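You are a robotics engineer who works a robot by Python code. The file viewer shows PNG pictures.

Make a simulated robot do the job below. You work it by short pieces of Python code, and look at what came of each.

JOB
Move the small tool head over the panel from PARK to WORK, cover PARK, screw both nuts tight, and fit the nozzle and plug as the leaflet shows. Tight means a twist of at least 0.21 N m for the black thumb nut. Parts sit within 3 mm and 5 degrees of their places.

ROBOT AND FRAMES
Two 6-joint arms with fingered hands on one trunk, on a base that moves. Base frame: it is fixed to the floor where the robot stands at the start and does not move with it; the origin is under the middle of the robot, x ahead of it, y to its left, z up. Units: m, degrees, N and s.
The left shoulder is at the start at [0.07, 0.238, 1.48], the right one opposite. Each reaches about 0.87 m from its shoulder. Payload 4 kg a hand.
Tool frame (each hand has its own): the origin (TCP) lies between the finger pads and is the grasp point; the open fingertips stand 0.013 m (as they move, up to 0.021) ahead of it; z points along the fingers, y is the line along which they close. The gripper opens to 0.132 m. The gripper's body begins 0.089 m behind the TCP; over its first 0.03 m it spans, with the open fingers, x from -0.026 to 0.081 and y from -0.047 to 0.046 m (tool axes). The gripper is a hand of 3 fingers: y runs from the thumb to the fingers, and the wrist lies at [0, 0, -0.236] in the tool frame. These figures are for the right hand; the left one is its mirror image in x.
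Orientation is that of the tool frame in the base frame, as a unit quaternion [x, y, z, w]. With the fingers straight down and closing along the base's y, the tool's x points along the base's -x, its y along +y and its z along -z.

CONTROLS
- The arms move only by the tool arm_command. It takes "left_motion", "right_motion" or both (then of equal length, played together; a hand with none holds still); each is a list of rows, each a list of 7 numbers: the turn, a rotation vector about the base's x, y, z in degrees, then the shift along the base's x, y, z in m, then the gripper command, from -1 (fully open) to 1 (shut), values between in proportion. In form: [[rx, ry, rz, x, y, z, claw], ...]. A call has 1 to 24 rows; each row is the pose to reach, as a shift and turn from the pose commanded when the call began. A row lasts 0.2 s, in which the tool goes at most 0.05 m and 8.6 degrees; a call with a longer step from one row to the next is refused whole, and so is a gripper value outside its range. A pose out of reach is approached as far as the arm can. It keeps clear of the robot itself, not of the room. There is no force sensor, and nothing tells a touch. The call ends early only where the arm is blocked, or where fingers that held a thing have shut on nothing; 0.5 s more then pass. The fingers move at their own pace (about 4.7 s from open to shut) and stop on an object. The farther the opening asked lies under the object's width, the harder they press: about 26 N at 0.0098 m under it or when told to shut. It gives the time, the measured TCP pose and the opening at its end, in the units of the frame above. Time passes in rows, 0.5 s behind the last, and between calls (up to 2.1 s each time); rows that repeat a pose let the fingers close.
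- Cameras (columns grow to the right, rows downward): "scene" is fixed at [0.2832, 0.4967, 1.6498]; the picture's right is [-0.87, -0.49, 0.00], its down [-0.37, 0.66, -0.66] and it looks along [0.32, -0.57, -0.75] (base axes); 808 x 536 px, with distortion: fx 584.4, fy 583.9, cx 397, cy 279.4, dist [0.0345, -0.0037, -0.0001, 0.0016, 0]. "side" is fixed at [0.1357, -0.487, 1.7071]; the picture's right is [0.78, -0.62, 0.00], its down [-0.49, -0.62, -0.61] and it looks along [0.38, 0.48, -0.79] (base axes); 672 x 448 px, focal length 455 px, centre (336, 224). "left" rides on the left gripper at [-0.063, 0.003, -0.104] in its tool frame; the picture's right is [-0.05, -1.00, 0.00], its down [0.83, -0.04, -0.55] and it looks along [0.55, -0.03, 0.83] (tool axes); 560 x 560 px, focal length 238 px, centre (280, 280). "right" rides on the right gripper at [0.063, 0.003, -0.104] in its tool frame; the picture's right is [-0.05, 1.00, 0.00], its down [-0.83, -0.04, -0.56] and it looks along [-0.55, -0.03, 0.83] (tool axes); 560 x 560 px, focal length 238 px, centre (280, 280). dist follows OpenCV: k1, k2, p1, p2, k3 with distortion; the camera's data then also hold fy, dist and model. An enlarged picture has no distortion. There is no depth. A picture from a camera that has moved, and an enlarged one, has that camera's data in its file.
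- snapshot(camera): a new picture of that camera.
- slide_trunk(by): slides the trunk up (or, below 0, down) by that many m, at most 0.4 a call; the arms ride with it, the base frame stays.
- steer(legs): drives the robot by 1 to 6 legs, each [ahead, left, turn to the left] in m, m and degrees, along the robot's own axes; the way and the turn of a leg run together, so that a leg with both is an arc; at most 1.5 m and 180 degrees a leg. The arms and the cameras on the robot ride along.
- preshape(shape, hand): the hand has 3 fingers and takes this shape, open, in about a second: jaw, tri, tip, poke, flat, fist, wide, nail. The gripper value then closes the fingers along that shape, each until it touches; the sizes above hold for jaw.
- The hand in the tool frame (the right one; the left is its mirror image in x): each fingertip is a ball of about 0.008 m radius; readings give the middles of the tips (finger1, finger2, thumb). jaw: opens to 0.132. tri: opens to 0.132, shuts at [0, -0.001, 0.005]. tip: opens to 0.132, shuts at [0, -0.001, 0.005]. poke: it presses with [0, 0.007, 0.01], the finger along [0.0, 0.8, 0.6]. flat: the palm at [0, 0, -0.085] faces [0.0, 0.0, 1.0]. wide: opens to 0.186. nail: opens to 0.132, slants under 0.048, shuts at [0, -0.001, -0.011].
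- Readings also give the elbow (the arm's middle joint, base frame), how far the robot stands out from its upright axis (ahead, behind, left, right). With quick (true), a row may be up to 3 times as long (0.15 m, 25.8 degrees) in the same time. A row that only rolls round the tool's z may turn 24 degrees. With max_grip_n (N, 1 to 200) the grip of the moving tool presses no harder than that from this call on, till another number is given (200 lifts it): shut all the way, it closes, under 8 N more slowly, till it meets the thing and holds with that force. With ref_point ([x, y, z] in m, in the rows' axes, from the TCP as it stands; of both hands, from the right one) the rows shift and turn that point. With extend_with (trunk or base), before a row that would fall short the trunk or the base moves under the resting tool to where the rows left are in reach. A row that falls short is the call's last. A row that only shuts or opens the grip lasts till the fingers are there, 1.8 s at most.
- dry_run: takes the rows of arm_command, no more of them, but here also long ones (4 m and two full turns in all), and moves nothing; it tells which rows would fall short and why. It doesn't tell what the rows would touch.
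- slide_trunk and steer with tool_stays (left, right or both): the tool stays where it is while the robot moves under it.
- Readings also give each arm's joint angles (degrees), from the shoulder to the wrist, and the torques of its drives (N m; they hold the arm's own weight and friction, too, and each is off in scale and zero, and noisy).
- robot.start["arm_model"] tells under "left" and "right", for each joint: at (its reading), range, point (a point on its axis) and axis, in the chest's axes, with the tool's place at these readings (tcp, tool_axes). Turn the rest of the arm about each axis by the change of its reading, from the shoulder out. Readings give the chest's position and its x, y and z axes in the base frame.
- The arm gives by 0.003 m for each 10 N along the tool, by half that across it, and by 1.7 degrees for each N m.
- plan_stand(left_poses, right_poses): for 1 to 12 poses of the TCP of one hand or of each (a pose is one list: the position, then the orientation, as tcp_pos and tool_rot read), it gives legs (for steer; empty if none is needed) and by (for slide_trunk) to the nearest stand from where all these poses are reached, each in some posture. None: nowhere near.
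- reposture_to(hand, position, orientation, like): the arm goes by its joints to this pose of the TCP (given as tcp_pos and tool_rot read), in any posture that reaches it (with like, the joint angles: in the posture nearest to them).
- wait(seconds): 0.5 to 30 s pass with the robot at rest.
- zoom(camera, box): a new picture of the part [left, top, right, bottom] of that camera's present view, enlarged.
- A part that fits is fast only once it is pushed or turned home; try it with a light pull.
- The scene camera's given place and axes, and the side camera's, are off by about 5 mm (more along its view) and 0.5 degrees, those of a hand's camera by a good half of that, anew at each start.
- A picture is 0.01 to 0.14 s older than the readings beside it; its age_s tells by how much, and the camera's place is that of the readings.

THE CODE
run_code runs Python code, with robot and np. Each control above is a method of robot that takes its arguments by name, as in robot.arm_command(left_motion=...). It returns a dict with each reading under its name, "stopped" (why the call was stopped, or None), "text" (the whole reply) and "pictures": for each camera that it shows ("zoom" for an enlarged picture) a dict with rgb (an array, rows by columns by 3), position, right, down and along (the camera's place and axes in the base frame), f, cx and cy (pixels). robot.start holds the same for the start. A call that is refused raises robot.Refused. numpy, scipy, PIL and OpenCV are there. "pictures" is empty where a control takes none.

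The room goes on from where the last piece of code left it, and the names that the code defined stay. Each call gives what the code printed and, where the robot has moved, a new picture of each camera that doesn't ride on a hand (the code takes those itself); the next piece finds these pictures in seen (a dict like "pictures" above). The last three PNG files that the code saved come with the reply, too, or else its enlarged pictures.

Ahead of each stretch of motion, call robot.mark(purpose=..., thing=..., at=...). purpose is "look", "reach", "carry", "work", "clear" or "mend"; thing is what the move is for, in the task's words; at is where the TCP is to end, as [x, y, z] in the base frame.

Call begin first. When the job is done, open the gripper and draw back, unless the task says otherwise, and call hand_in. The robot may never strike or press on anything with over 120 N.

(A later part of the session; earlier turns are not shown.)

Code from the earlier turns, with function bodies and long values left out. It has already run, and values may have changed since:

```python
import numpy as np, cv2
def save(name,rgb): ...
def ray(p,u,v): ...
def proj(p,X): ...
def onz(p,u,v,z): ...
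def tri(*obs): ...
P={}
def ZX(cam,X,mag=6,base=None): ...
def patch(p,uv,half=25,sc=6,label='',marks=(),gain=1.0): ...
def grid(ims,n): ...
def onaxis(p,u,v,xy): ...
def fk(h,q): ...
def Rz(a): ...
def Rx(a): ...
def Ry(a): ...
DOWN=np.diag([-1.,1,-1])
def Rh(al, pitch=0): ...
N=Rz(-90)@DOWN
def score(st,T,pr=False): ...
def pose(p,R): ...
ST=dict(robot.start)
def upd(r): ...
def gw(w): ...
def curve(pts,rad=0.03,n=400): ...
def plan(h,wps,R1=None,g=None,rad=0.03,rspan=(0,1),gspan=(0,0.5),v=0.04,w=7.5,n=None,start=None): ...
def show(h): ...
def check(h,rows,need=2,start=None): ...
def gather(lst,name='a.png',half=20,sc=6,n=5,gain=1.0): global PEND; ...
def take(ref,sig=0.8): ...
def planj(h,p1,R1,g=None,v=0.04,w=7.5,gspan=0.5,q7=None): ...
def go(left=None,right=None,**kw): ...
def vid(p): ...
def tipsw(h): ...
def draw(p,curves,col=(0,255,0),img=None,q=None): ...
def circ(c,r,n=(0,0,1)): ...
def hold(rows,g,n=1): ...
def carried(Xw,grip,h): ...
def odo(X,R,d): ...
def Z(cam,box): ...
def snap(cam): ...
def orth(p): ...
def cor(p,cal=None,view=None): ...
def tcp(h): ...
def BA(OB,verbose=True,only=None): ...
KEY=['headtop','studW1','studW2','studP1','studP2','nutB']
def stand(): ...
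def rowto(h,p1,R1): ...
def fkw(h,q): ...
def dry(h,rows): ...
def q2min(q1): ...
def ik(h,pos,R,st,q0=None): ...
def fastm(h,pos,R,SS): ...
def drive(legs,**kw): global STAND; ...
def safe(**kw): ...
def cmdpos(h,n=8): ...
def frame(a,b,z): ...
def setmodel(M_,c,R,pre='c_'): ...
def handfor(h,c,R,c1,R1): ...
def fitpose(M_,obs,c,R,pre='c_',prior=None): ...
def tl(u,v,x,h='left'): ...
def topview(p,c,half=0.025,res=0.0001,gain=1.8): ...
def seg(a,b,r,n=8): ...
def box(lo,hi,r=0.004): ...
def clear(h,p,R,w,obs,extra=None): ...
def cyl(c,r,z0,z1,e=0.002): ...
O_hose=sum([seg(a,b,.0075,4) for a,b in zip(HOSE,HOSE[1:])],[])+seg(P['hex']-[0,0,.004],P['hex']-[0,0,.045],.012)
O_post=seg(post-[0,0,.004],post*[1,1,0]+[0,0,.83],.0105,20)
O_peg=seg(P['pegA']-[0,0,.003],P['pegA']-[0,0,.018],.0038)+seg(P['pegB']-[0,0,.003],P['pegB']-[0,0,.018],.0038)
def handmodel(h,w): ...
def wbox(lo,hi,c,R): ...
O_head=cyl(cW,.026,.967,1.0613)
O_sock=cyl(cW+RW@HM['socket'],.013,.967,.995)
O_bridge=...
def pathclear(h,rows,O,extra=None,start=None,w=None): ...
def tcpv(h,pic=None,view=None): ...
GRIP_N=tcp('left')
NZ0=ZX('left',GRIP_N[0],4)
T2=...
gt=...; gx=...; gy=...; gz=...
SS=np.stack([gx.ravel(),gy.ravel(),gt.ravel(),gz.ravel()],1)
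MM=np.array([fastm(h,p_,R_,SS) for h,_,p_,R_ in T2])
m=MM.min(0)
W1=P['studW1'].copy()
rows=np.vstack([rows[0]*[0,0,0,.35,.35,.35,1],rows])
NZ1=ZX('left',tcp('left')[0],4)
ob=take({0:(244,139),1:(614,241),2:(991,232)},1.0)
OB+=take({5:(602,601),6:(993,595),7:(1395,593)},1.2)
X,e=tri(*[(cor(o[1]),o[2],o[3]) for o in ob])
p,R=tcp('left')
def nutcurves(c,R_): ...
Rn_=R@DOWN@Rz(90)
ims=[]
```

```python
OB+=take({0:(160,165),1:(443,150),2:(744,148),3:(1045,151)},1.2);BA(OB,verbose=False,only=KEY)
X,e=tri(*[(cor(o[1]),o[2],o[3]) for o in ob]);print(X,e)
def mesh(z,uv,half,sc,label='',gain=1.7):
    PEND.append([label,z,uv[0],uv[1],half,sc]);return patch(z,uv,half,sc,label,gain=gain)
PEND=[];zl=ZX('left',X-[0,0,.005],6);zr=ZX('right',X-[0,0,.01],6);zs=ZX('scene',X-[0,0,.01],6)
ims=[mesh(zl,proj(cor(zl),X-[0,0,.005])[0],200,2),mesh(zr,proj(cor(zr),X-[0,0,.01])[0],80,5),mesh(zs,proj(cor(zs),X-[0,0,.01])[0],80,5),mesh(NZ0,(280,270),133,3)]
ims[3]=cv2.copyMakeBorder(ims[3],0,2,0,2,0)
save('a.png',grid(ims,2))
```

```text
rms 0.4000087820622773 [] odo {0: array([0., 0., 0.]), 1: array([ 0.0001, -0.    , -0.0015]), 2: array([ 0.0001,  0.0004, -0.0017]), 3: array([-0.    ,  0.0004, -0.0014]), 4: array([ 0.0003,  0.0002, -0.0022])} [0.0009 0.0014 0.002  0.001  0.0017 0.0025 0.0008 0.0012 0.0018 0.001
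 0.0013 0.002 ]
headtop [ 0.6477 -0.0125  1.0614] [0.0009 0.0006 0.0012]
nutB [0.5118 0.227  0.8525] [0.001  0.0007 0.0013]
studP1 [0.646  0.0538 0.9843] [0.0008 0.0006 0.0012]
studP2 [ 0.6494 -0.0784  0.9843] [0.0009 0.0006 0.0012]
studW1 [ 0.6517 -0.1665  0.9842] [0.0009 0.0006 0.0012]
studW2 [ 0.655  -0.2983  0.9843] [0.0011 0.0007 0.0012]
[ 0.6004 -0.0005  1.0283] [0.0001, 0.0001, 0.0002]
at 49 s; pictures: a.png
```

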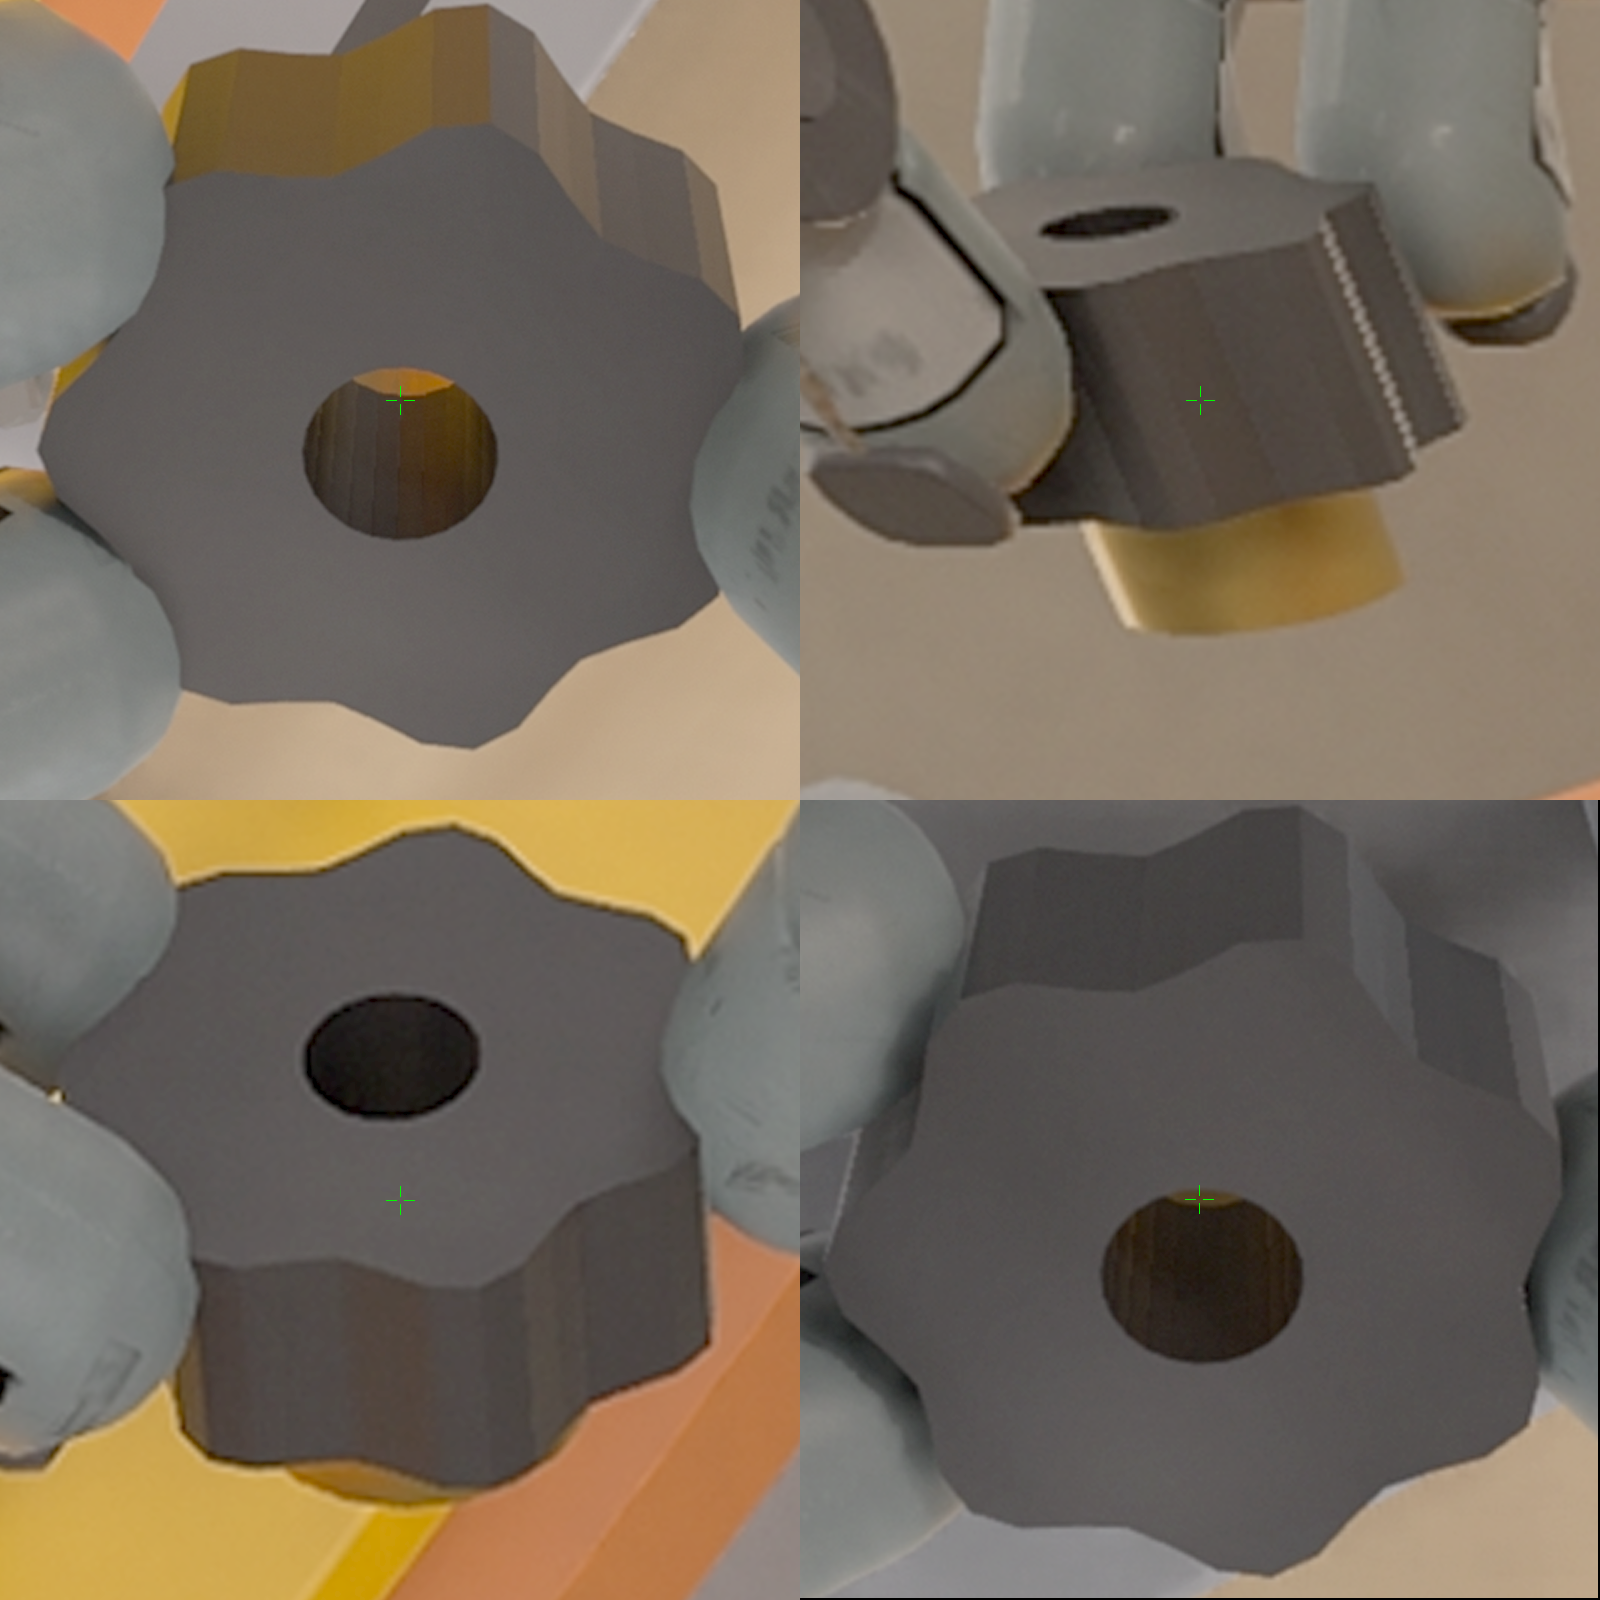

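```python
def nutmodel(hk=0.014,H=0.022):
    M_={'top':np.zeros(3),'bot':np.array([0,0,-H])}
    for k in range(7):
        a=np.radians(360/7*k);M_[f't{k}']=np.array([.016*np.cos(a),.016*np.sin(a),0]);M_[f'b{k}']=M_[f't{k}']-[0,0,hk]
    return M_
def pk(i,d,sig,pre='c_'):
    _,p_,u,v,half,sc=PEND[i];W=2*half*sc;W2=int(np.ceil(W/100)*100)
    return [[pre+k,p_,u+(a%W2-W/2)/sc,v+(b%W2-W/2)/sc,sig] for k,(a,b) in d.items()]
obn=pk(0,{'top':(401,453),'t0':(39,451),'t2':(474,749),'t4':(742,322),'t5':(488,124),'b5':(488,5),'b6':(190,66),'b4':(716,186)},1)+pk(1,{'top':(1109,222),'bot':(1267,604),'t5':(1370,183),'b5':(1467,420),'t4':(1325,228),'b4':(1415,465)},0.7)+pk(2,{'top':(392,1057),'t5':(455,824),'t3':(697,1140),'b3':(711,1340),'t2':(483,1287),'b2':(490,1487)},0.8)+[ob[2]]
p,R=tcp('left');Rn_=R@DOWN@Rz(90)
for hk,H_ in((.014,.021),(.015,.022),(.015,.023)):
    cN,RN=fitpose(nutmodel(hk,H_),obn,X,Rn_);print(hk,H_,'axis in tool',R.T@RN[:,2])
```

```text
res [  0.4   2.2   0.9   3.3   5.4  -0.7  -2.4  -3.6  -3.9   0.9  -1.5  -0.9
   0.3   2.    1.6  -3.3  27.9  -8.4  24.6 -16.9  10.4   5.5   9.9   6.1
 -37.8   6.4 -34.6   7.7  -1.5   1.5  -6.3   0.9   0.3  -1.6   0.5  -1.6
   1.8   0.3   4.4   0.1   1.2   0.4   0.4   2.8  -9.4  -1.6  -0.3   0.9
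  -2.5  -1.2   2.2  -4.5   3.2  -3.1] 
sd [0.0001 0.0002 0.0003 0.2567 0.2412 0.1837] 
pose [ 0.6008 -0.0005  1.0279] [ 0.9364  1.8203 35.982 ]
0.014 0.021 axis in tool [-0.014   0.0359 -0.9993]
res [  0.4   2.9   1.6   4.    5.2   0.8  -3.2  -3.2  -4.    1.1  -1.6  -1.8
   2.    0.8   0.2  -4.8  27.2 -11.3  24.7 -15.1  10.1   3.7  10.7   9.
 -38.2   4.  -33.8  10.2  -1.6   0.4  -6.4   0.6   0.2  -3.1   0.7   1.2
   1.7  -1.6   4.6   2.6   1.6   0.3   1.    2.8  -9.6  -1.7  -0.2   0.
  -2.8  -1.2   2.2  -4.1   3.6  -3.7] 
sd [0.0001 0.0002 0.0003 0.2486 0.2326 0.1836] 
pose [ 0.6009 -0.0006  1.028 ] [ 1.736   1.775  36.0066]
0.015 0.022 axis in tool [-0.028   0.0364 -0.9989]
res [  0.4   2.7   1.6   3.9   5.2   1.2  -3.1  -3.7  -3.9   0.5  -1.7  -1.5
   1.9   1.2  -0.   -4.3  27.  -12.4  25.8 -11.5  10.1   3.3  10.3   8.5
 -38.3   3.4 -34.3   9.4  -1.6   0.4  -6.3   1.    0.2  -3.2   0.6   1.5
   1.7  -2.1   4.5   2.6   1.6   0.2   0.5   2.7  -9.7  -1.6  -0.3   0.
  -2.8  -0.9   1.9  -4.    3.6  -4.1] 
sd [0.0001 0.0002 0.0003 0.248  0.2318 0.1836] 
pose [ 0.6008 -0.0006  1.028 ] [ 2.1276  1.6537 36.0015]
0.015 0.023 axis in tool [-0.035   0.035  -0.9988]
at 49 s; pictures: none, as the robot has not moved
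```

```python
obn=pk(0,{'top':(401,453),'t0':(39,451),'t2':(474,749),'t4':(742,322),'t5':(488,124),'b5':(488,5),'b6':(190,66),'b4':(716,186)},1)+pk(1,{'top':(1109,222),'bot':(1267,604),'t6':(1370,183),'b6':(1467,420)},0.7)+pk(2,{'top':(392,1057),'t5':(455,824),'t3':(697,1140),'b3':(711,1340),'t2':(483,1287),'b2':(490,1487)},0.8)+[ob[2]]
for hk,H_ in((.014,.022),(.0145,.023)):
    cN,RN=fitpose(nutmodel(hk,H_),obn,X,Rn_);print(hk,H_,'axis in tool',R.T@RN[:,2])
```

```text
res [-0.1  1.8 -0.5 -0.1  0.1 -0.4 -1.1 -1.2  1.   1.   0.  -0.3  0.5 -0.4
 -0.  -0.5  0.2  1.2 -0.5 -2.4  0.7  0.7 -0.3  0.4  0.2 -0.2 -0.3 -0.
  0.5  0.3 -0.2  0.6 -0.8 -0.4  1.  -0.2  0.5 -0.3  0.3 -0.1 -0.1 -0.2
  0.3  0.4 -0.2  0.3  0.5  0.1 -0.1  0.4] 
sd [0.0001 0.0002 0.0003 0.2784 0.244  0.19  ] 
pose [ 0.6004 -0.0005  1.0285] [ 1.1062  1.1584 32.907 ]
0.014 0.022 axis in tool [-0.0192  0.0237 -0.9995]
res [-0.1  2.  -0.1  0.2  0.1  0.5 -1.4 -1.2  1.   0.9 -0.1 -0.6  1.4 -0.9
 -0.8 -1.1 -0.3 -0.8  0.1  0.2  0.5 -0.7 -0.2  1.3  0.2 -0.7 -0.3 -0.
  0.4 -0.5 -0.1  2.1 -0.8 -1.5  1.1  1.   0.7 -0.4  0.4 -0.1 -0.2 -0.2
  0.3 -0.1 -0.3  0.4  0.3  0.3  0.1  0. ] 
sd [0.0001 0.0002 0.0003 0.273  0.2392 0.1899] 
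pose [ 0.6004 -0.0006  1.0286] [ 1.655   1.1724 32.9152]
0.0145 0.023 axis in tool [-0.0288  0.0244 -0.9993]
at 49 s; pictures: none, as the robot has not moved
```

```python
NM=nutmodel(.014,.0226);cN,RN=fitpose(NM,obn,X,Rn_)
def yawof(R): return np.degrees(np.arctan2(-R[1,0],-R[0,0]))
def nuttarget(c,Rn,top,psi):
    p,R=tcp('left');a=np.degrees(np.arctan2(Rn[1,0],Rn[0,0]));return handfor('left',c,Rn,top,Rz(a+psi-yawof(R)))
W1=P['studW1'].copy();W2=P['studW2'].copy()
p1,R1_=nuttarget(cN,RN,W1+[0,0,.0226+.004],-41)
rows=plan('left',[p1+[-0.008,0.03,0.012],p1],R1_,None,rad=0.02,v=0.04,rspan=(0,0.7));assert safe(left=rows)
assert pathclear('left',rows,O_head+O_sock+O_bridge,extra=[[0,0,.018,.01]],w=0.024)>3
robot.mark(purpose='carry',thing='first thumb nut',at=(p1-[0,0,0.008]).tolist())
g0=tcp('left');go(left=rows);print(p1)
cN=carried(cN,g0,'left');RN=tcp('left')[1]@g0[1].T@RN
def nutlook(c,Rn,over=True,cams=('left','right','scene','side')):
    global PEND;PEND=[];ims=[]
    for cam in cams:
        z=ZX(cam,c-[0,0,.008],6);half,sc=(150,2) if cam=='left' else (100,3)
        uv=proj(cor(z),c-[0,0,.004 if cam=='left' else .012])[0];im=mesh(z,uv,half,sc,cam)
        if over:
            for k in NM:
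                q=(proj(cor(z),c+Rn@NM[k])[0]-uv)*sc+half*sc;q=tuple(int(round(x)) for x in q)
                if k[0]=='t' or k=='bot':
                    cv2.circle(im,q,2,(255,0,0),-1);cv2.putText(im,k,(q[0]+4,q[1]-4),cv2.FONT_HERSHEY_SIMPLEX,0.4,(255,255,0),1,cv2.LINE_AA)
        ims.append(im)
    save('a.png',grid(ims,2))
nutlook(cN,RN);save('b.png',snap('left')['rgb'])
```

```text
res [-0.2  1.7 -0.5 -0.2  0.1 -0.2 -1.1 -1.4  1.   0.8  0.  -0.1  0.6 -0.3
 -0.  -0.3 -0.   0.4  0.1 -0.4  0.6  0.2 -0.6 -0.2  0.2 -0.2 -0.3  0.1
  0.4  0.2 -0.2  0.7 -0.8 -0.5  1.  -0.2  0.4 -0.4  0.1 -0.1 -0.  -0.2
  0.3  0.4 -0.2  0.4  0.2  0.2 -0.   0.2] 
sd [0.0001 0.0002 0.0003 0.2781 0.2434 0.19  ] 
pose [ 0.6004 -0.0005  1.0285] [ 1.2761  1.1962 32.9014]
left 6 margins [10, 9, 9, 10, 13, 15] [  29.    5.    0.   73.    3. -100.   71.]
clear mm [26, 28, 23, 34, 21, 7]
left [ 0.6518 -0.166   1.0152] z [ 0.0363  0.0055 -0.9993] y [0.6587 0.7519 0.0281] w 0.0226 q [28.7, 4.8, 0.0, 73.8, 3.3, -100.6, 71.3] tau [19.63, 1.07, 0.01, 6.84, 0.11, 0.12, 0.0] tips [[-0.0129, 0.019, 0.0053], [0.0116, 0.0189, 0.0056], [0.0001, -0.0212, 0.0043]]
[ 0.6532 -0.1662  1.0145]
at 51 s; pictures: scene, side, a.png, b.png
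```

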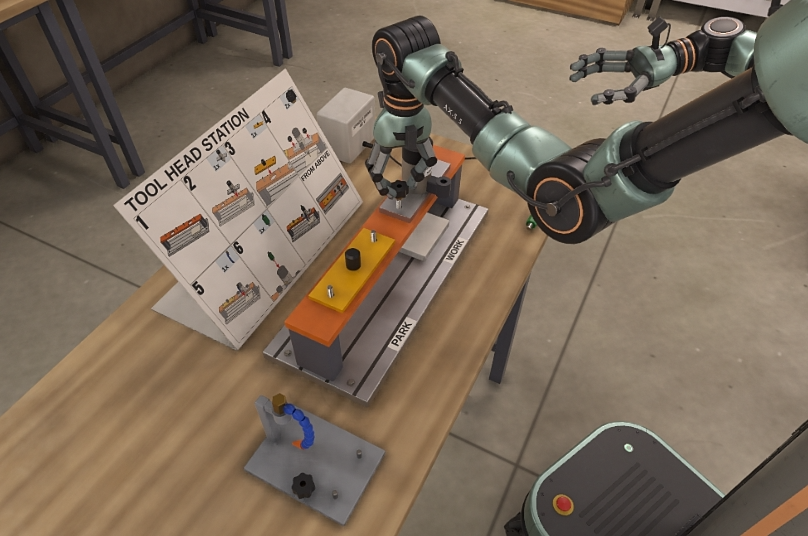

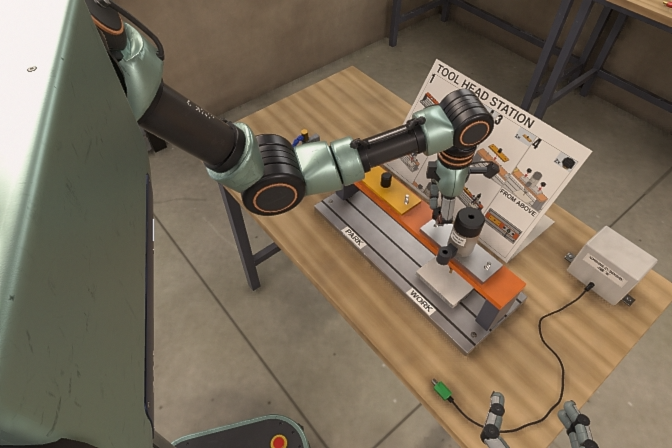

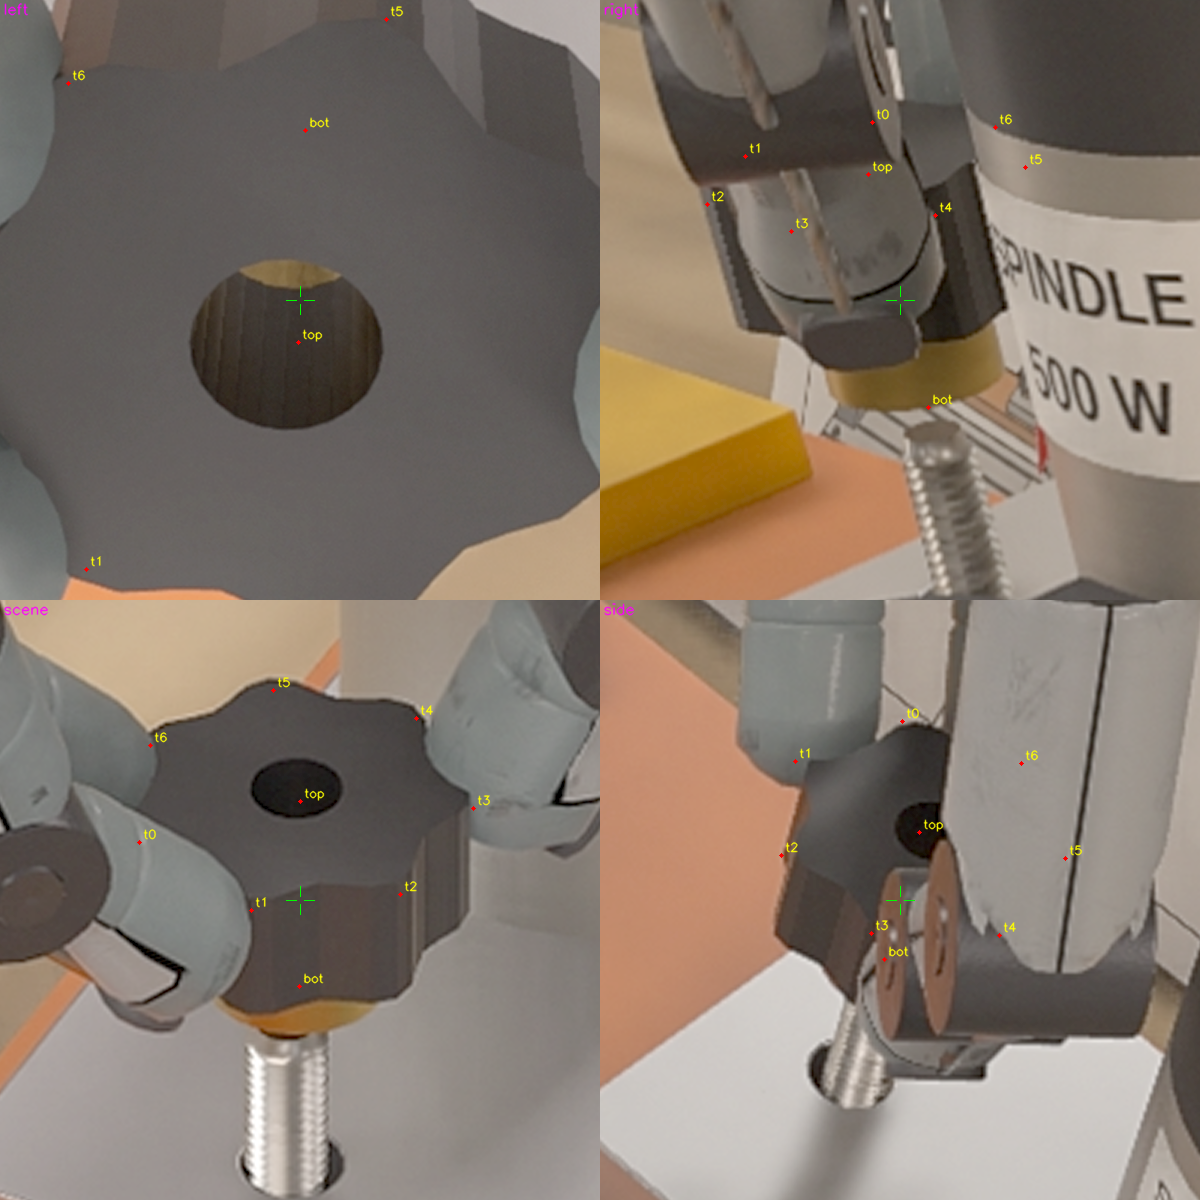

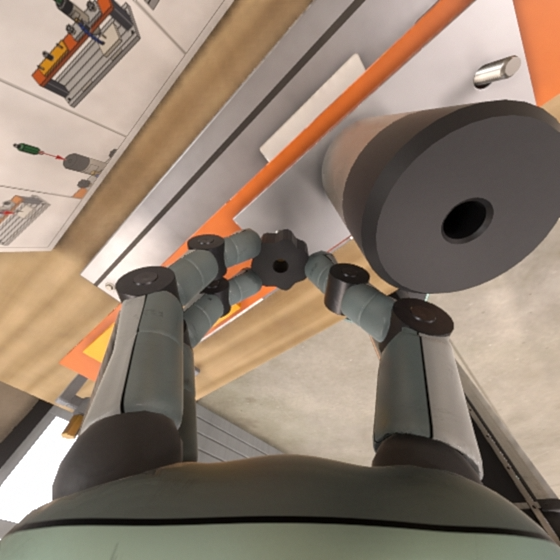

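```python
obn=pk(0,{'top':(287,344),'t5':(374,16)},1)+pk(1,{'bot':(916,381),'b2':(741,325)},0.7)+pk(1,{'studW1':(933,435)},0.5,'')+pk(2,{'top':(296,788),'t5':(272,679),'t2':(398,882),'b2':(401,993)},0.6)+pk(3,{'top':(931,830)},0.7)
cN,RN=fitpose(NM,obn,cN,RN,prior=[.002]*3+[.007]*3);print('bottom-stud',cN+RN@NM['bot']-W1)
```

```text
res [ 0.1 -0.3 -0.   0.2  0.7  1.  -1.6  0.5  0.7 -1.1  1.4 -0.6 -0.8 -1.1
  0.4 -1.2 -1.8  1.6 -0.6 -0.4  0.3  0.3  0.   0.8 -0.6  0.2 -0.7  1.
 -0.   0.5  0.5  0.2  0.3 -0.4  0.4 -0.3  0.8  0.5] 
sd [0.0001 0.0001 0.0001 0.338  0.2994 0.2391] 
pose [ 0.6509 -0.1671  1.0123] [ 0.078   0.0965 51.3114]
bottom-stud [-0.0009 -0.0007  0.0055]
at 51 s; pictures: none, as the robot has not moved
```

```python
d=W1-(cN+RN@NM['bot'])
rows=np.array([[0,0,0,d[0],d[1],-z,1] for z in(0.0015,0.004,0.0065,0.0095)]);assert safe(left=rows)
robot.mark(purpose='carry',thing='first thumb nut',at=(tcp('left')[0]+rows[-1,3:6]).tolist())
go(left=rows);cN=cN+rows[-1,3:6];nutlook(cN,RN)
```

```text
left 4 margins [15, 16, 16, 17] [ 29.   5.   0.  71.   3. -98.  71.]
left [ 0.6514 -0.1652  1.0036] z [ 0.033   0.0025 -0.9995] y [0.6574 0.7532 0.0236] w 0.0239 q [28.3, 5.0, 0.0, 72.3, 3.6, -98.8, 71.2] tau [20.71, 1.3, -0.05, 6.37, -0.06, 0.09, -0.07] tips [[-0.0117, 0.0185, 0.0042], [0.0116, 0.0189, 0.0056], [0.0001, -0.0212, 0.0043]]
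at 52 s; pictures: scene, side, a.png
```

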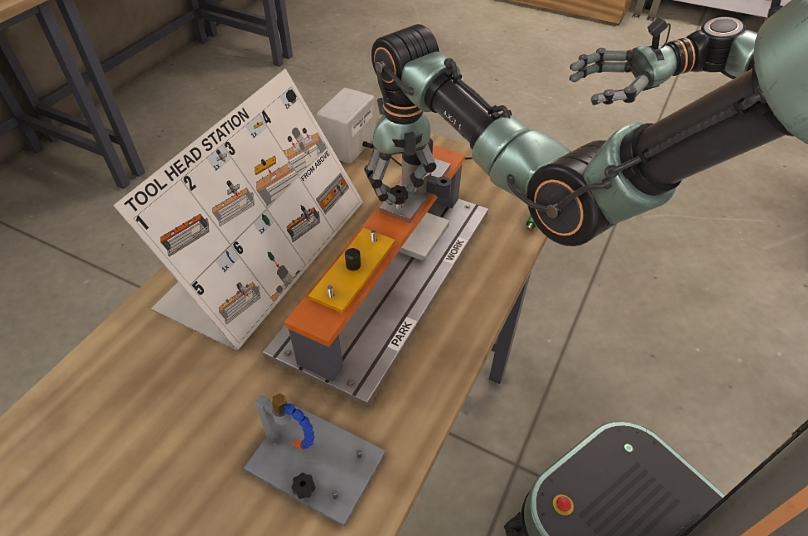

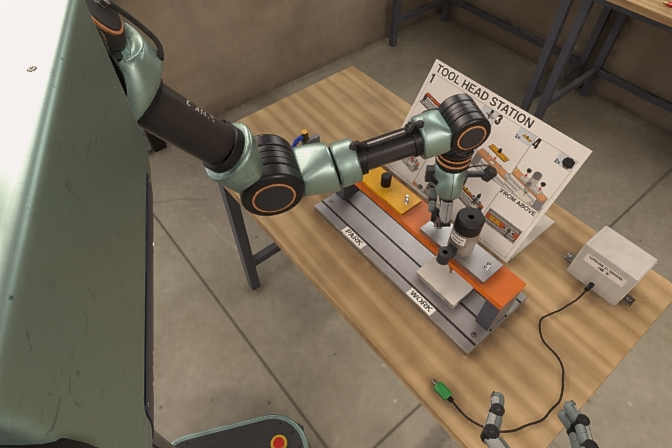

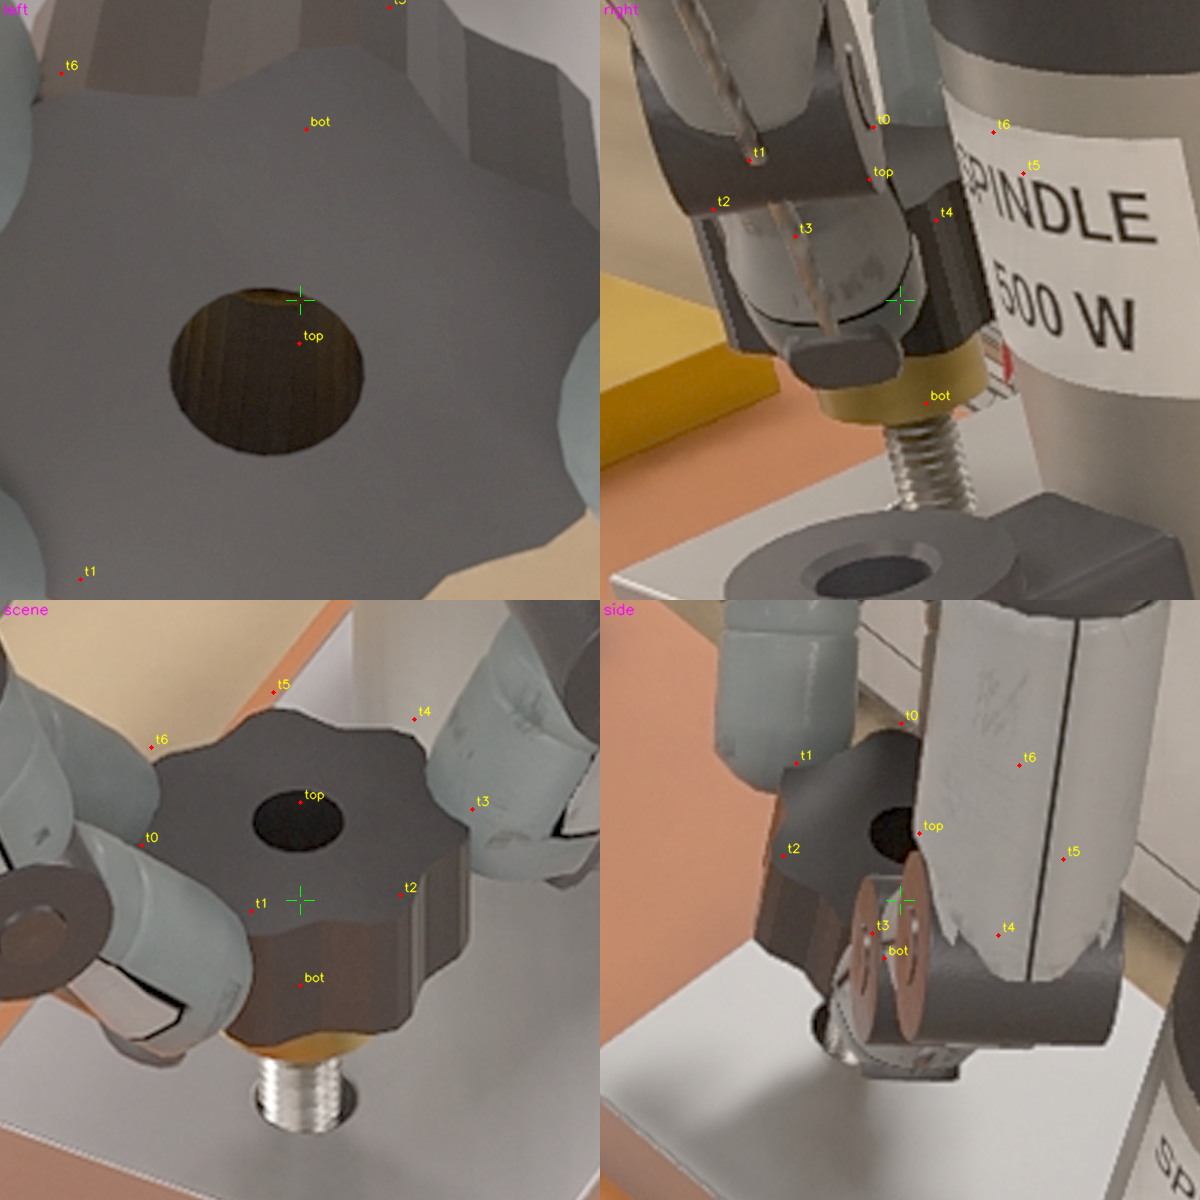

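```python
RREF=[o for o in obn if o[0]=='studW1']
print(vid(RREF[0][1]),vid(PEND[1][1]))
obn=pk(0,{'top':(267,372),'t5':(359,45)},1)+pk(1,{'bot':(905,396),'b2':(729,345)},0.7)+pk(2,{'top':(298,821),'t5':(273,710),'t2':(396,917),'b2':(395,1026)},0.6)+pk(3,{'top':(905,835)},0.7)
cN,RN=fitpose(NM,obn,cN,RN,prior=[.002]*3+[.03]*3);print('top',cN-W1,'bottom-stud',cN+RN@NM['bot']-W1);print(cmdpos('left')-ST['left_tcp_pos'],ST['chest position'],ST['chest axes'])
```

```text
('right', np.float64(0.389), np.float64(-0.573), np.float64(1.1554)) ('right', np.float64(0.3892), np.float64(-0.5731), np.float64(1.1552))
res [ 0.2 -0.1 -0.1  0.  -0.2  0.4  0.3 -0.3  0.1 -0.2 -0.2 -0.6  0.  -0.8
  0.2  1.5 -0.1 -0.5  0.3  0.3 -0.   0.7 -0.7  0.  -0.8  0.7  0.1  0.4
  0.4  0.3 -0.3  0.7 -0.5 -0.3 -0.1 -0.4] 
sd [0.0001 0.0002 0.0002 0.6889 0.5215 0.3075] 
pose [ 0.6512 -0.1651  1.0018] [-0.4668  0.4218 50.6367]
top [-0.0005  0.0014  0.0175] bottom-stud [-0.0005  0.0011 -0.0051]
[ 0.0003 -0.0002  0.0007] [0.0165, -0.1886, 1.4799] [[0.9133, -0.4072, -0.0026], [0.4072, 0.9133, 0.0001], [0.0023, -0.0012, 1.0]]
at 52 s; pictures: scene, side
```

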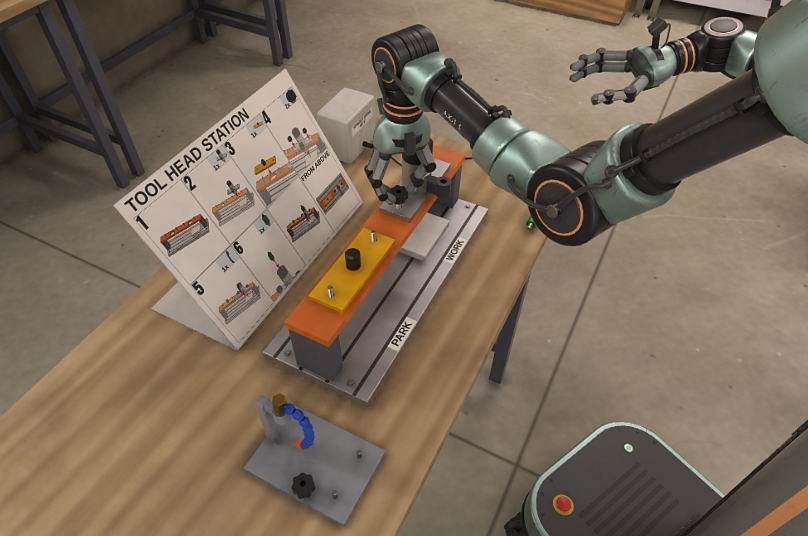

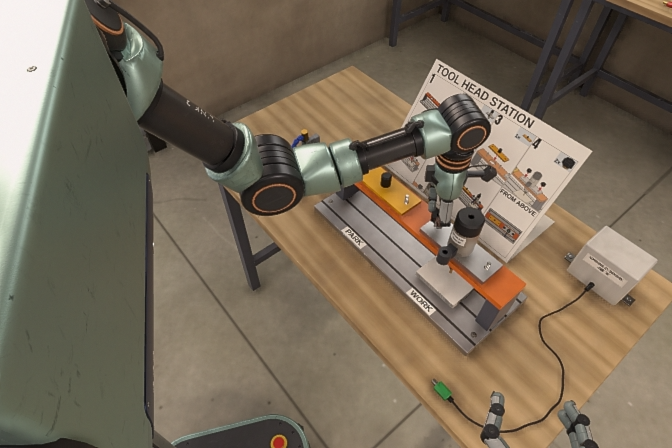

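```python
rows=np.array([[0,0,0,0.0003,-0.0008,-z,1] for z in(0.002,0.0045,0.007)]);assert safe(left=rows)
robot.mark(purpose='carry',thing='first thumb nut',at=(tcp('left')[0]+rows[-1,3:6]).tolist())
go(left=rows);cN=cN+rows[-1,3:6];nutlook(cN,RN)
```

```text
left 3 margins [17, 17, 17] [ 29.   5.   0.  70.   3. -97.  71.]
left [ 0.6524 -0.1668  0.9978] z [ 0.0344  0.0062 -0.9994] y [0.6601 0.7507 0.0274] w 0.0241 q [28.3, 4.9, 0.0, 71.0, 3.5, -97.5, 71.1] tau [20.1, 1.38, -0.12, 7.25, -0.43, 0.02, -0.01] tips [[-0.0117, 0.0185, 0.0042], [0.0116, 0.0189, 0.0056], [0.0001, -0.0212, 0.0043]]
at 53 s; pictures: scene, side, a.png
```

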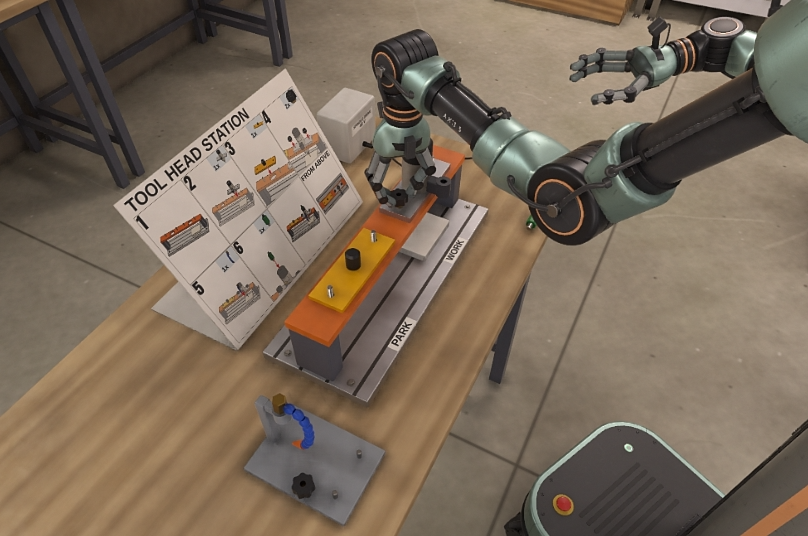

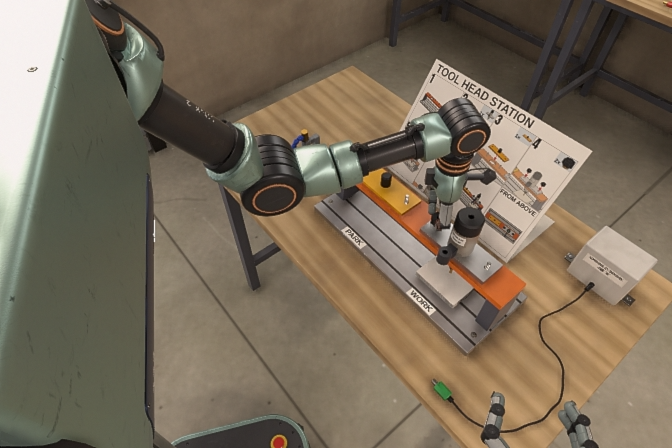

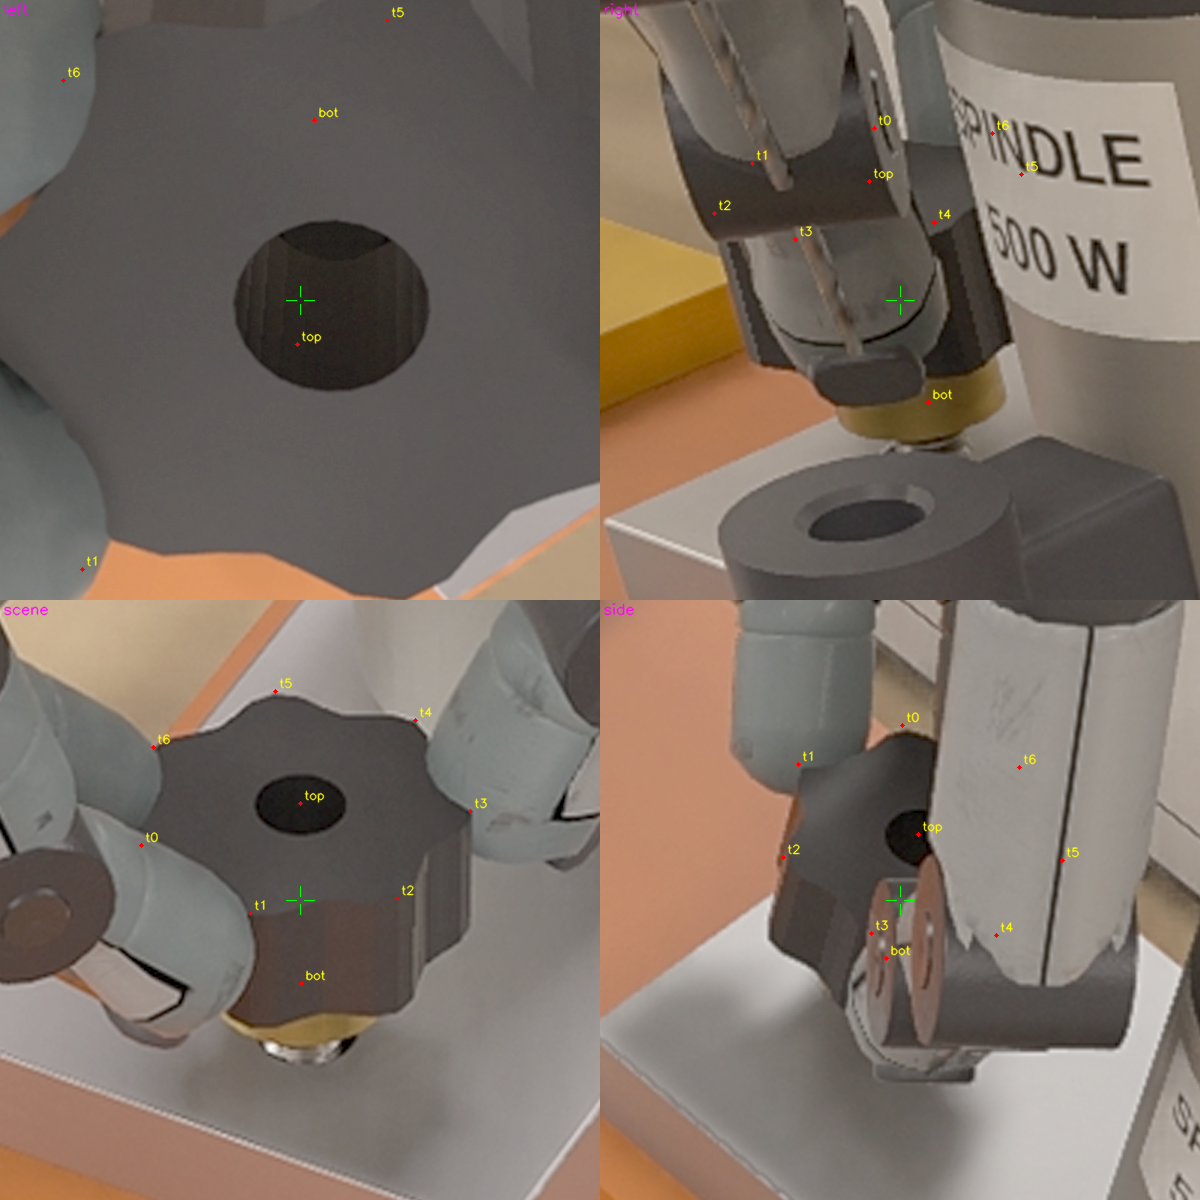

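```python
obn=pk(0,{'top':(332,305)},1)+pk(1,{'bot':(922,409)},0.7)+pk(2,{'top':(301,804),'t5':(276,696),'t2':(398,899),'b2':(396,1013)},0.6)+pk(3,{'top':(921,838)},0.7)
cN,RN=fitpose(NM,obn,cN,RN,prior=[.002]*3+[.02]*3);print('top',cN-W1)
rows=np.array([[0,0,0,0,0,-z,1] for z in(0.0018,0.0035)])
robot.mark(purpose='carry',thing='first thumb nut',at=(tcp('left')[0]+rows[-1,3:6]).tolist())
go(left=rows);cN=cN+rows[-1,3:6];nutlook(cN,RN)
```

```text
res [-0.2  0.1  0.1 -0.  -0.   0.6  0.  -0.4 -0.1  0.   0.1 -0.4 -0.   0.5
 -0.5 -0.6 -0.  -1.4  1.1  0.1  0.1  0.5  0.2  0.3 -0.1  0.1  0.1 -0.2
 -0.3  0.8  0.1 -0.1] 
sd [0.0001 0.0002 0.0002 0.6689 0.5709 0.4158] 
pose [ 0.6516 -0.1663  0.9941] [ 0.1547 -0.2118 50.4824]
top [-0.0001  0.0002  0.0099]
left [ 0.6519 -0.1671  0.9969] z [ 0.0368  0.0011 -0.9993] y [0.6587 0.752  0.025 ] w 0.0241 q [28.3, 4.9, 0.0, 70.9, 3.4, -97.2, 71.1] tau [17.62, 1.53, 0.0, 4.98, -0.47, -0.22, -0.03] tips [[-0.0119, 0.0176, 0.0053], [0.0116, 0.0189, 0.0056], [-0.0001, -0.0205, 0.0034]]
at 54 s; pictures: scene, side, a.png
```

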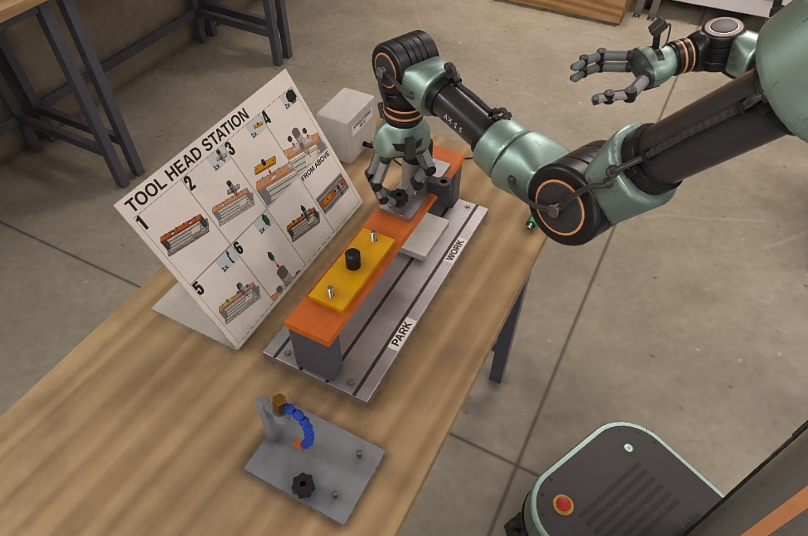

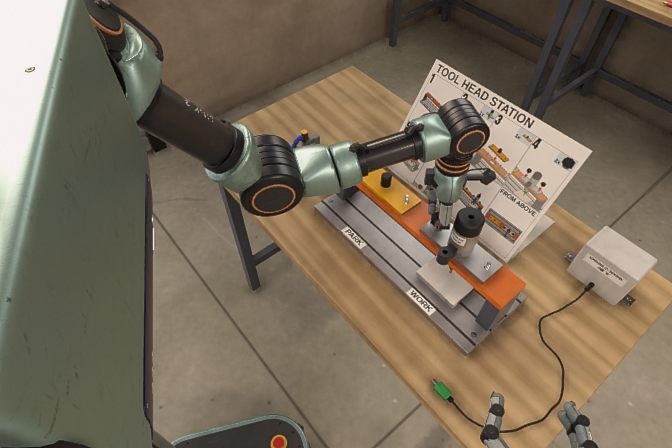

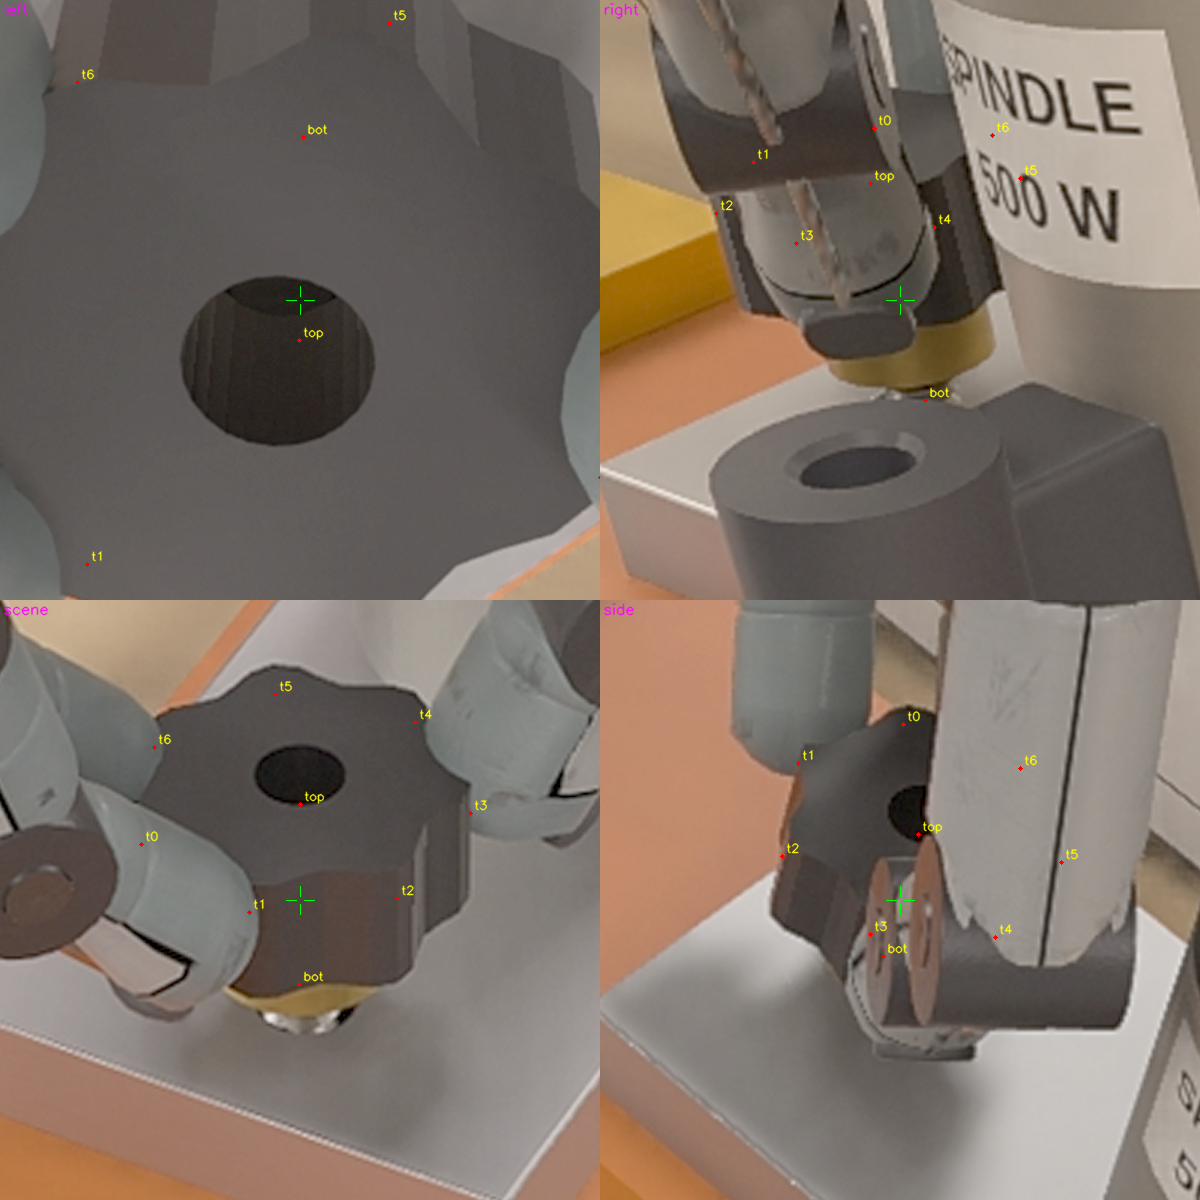

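```python
p,R=tcp('left');ref=R@[0.0003,-0.0012,0.0037]
for dpsi in(4,0,-40,-80,-84,-88,-92): print(dpsi,[round(1000*clear('left',W1*[1,1,0]+[0,0,p[2]]-Rz(dpsi)@ref*[1,1,0],Rz(dpsi)@R,w,O_head),1) for w in(.024,.035)])
def turnrows(a,dz,g,step=21):
    n=int(np.ceil(abs(a)/step));return np.array([[0,0,a*f,0,0,dz*f,g] for f in np.arange(1,n+1)/n])
def turn(a,dz,g,ref,step=21,**kw):
    try: return go(left=turnrows(a,dz,g,step),ref_point=[float(x) for x in ref],**kw)
    except robot.Refused as e:
        print('refused',e);return go(left=turnrows(a,dz,g,8.4),ref_point=[float(x) for x in ref],**kw)
assert clear('left',p,Rz(-84)@R,.035,O_head)>0.002 and safe(left=turnrows(-84,0,1))
robot.mark(purpose='work',thing='first thumb nut',at=p.tolist())
turn(-84,0,1,ref,step=17);cN=W1*[1,1,0]+[0,0,0.9940];RN=Rz(50.5-84);nutlook(cN,RN);print(yawof(tcp('left')[1]))
```

```text
4 [np.float64(4.8), np.float64(4.8)]
0 [np.float64(8.4), np.float64(8.2)]
-40 [np.float64(26.8), np.float64(29.8)]
-80 [np.float64(7.1), np.float64(7.3)]
-84 [np.float64(4.3), np.float64(4.7)]
-88 [np.float64(1.7), np.float64(1.8)]
-92 [np.float64(-1.3), np.float64(-1.2)]
left 4 margins [17, 18, 18, 18] [ 29.   6.   0.  69.   7. -97. -13.]
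left [ 0.653  -0.1649  0.9954] z [ 0.0094 -0.0312 -0.9995] y [ 0.818  -0.5746  0.0256] w 0.0235 q [29.0, 6.1, 0.0, 69.7, 6.9, -97.4, -12.9] tau [18.03, -0.08, -0.11, 6.17, 0.83, 0.0, -0.11] tips [[-0.0119, 0.0176, 0.0053], [0.0116, 0.0189, 0.0056], [0.0003, -0.0209, 0.0034]]
-125.11379690006333
at 55 s; pictures: scene, side, a.png
```

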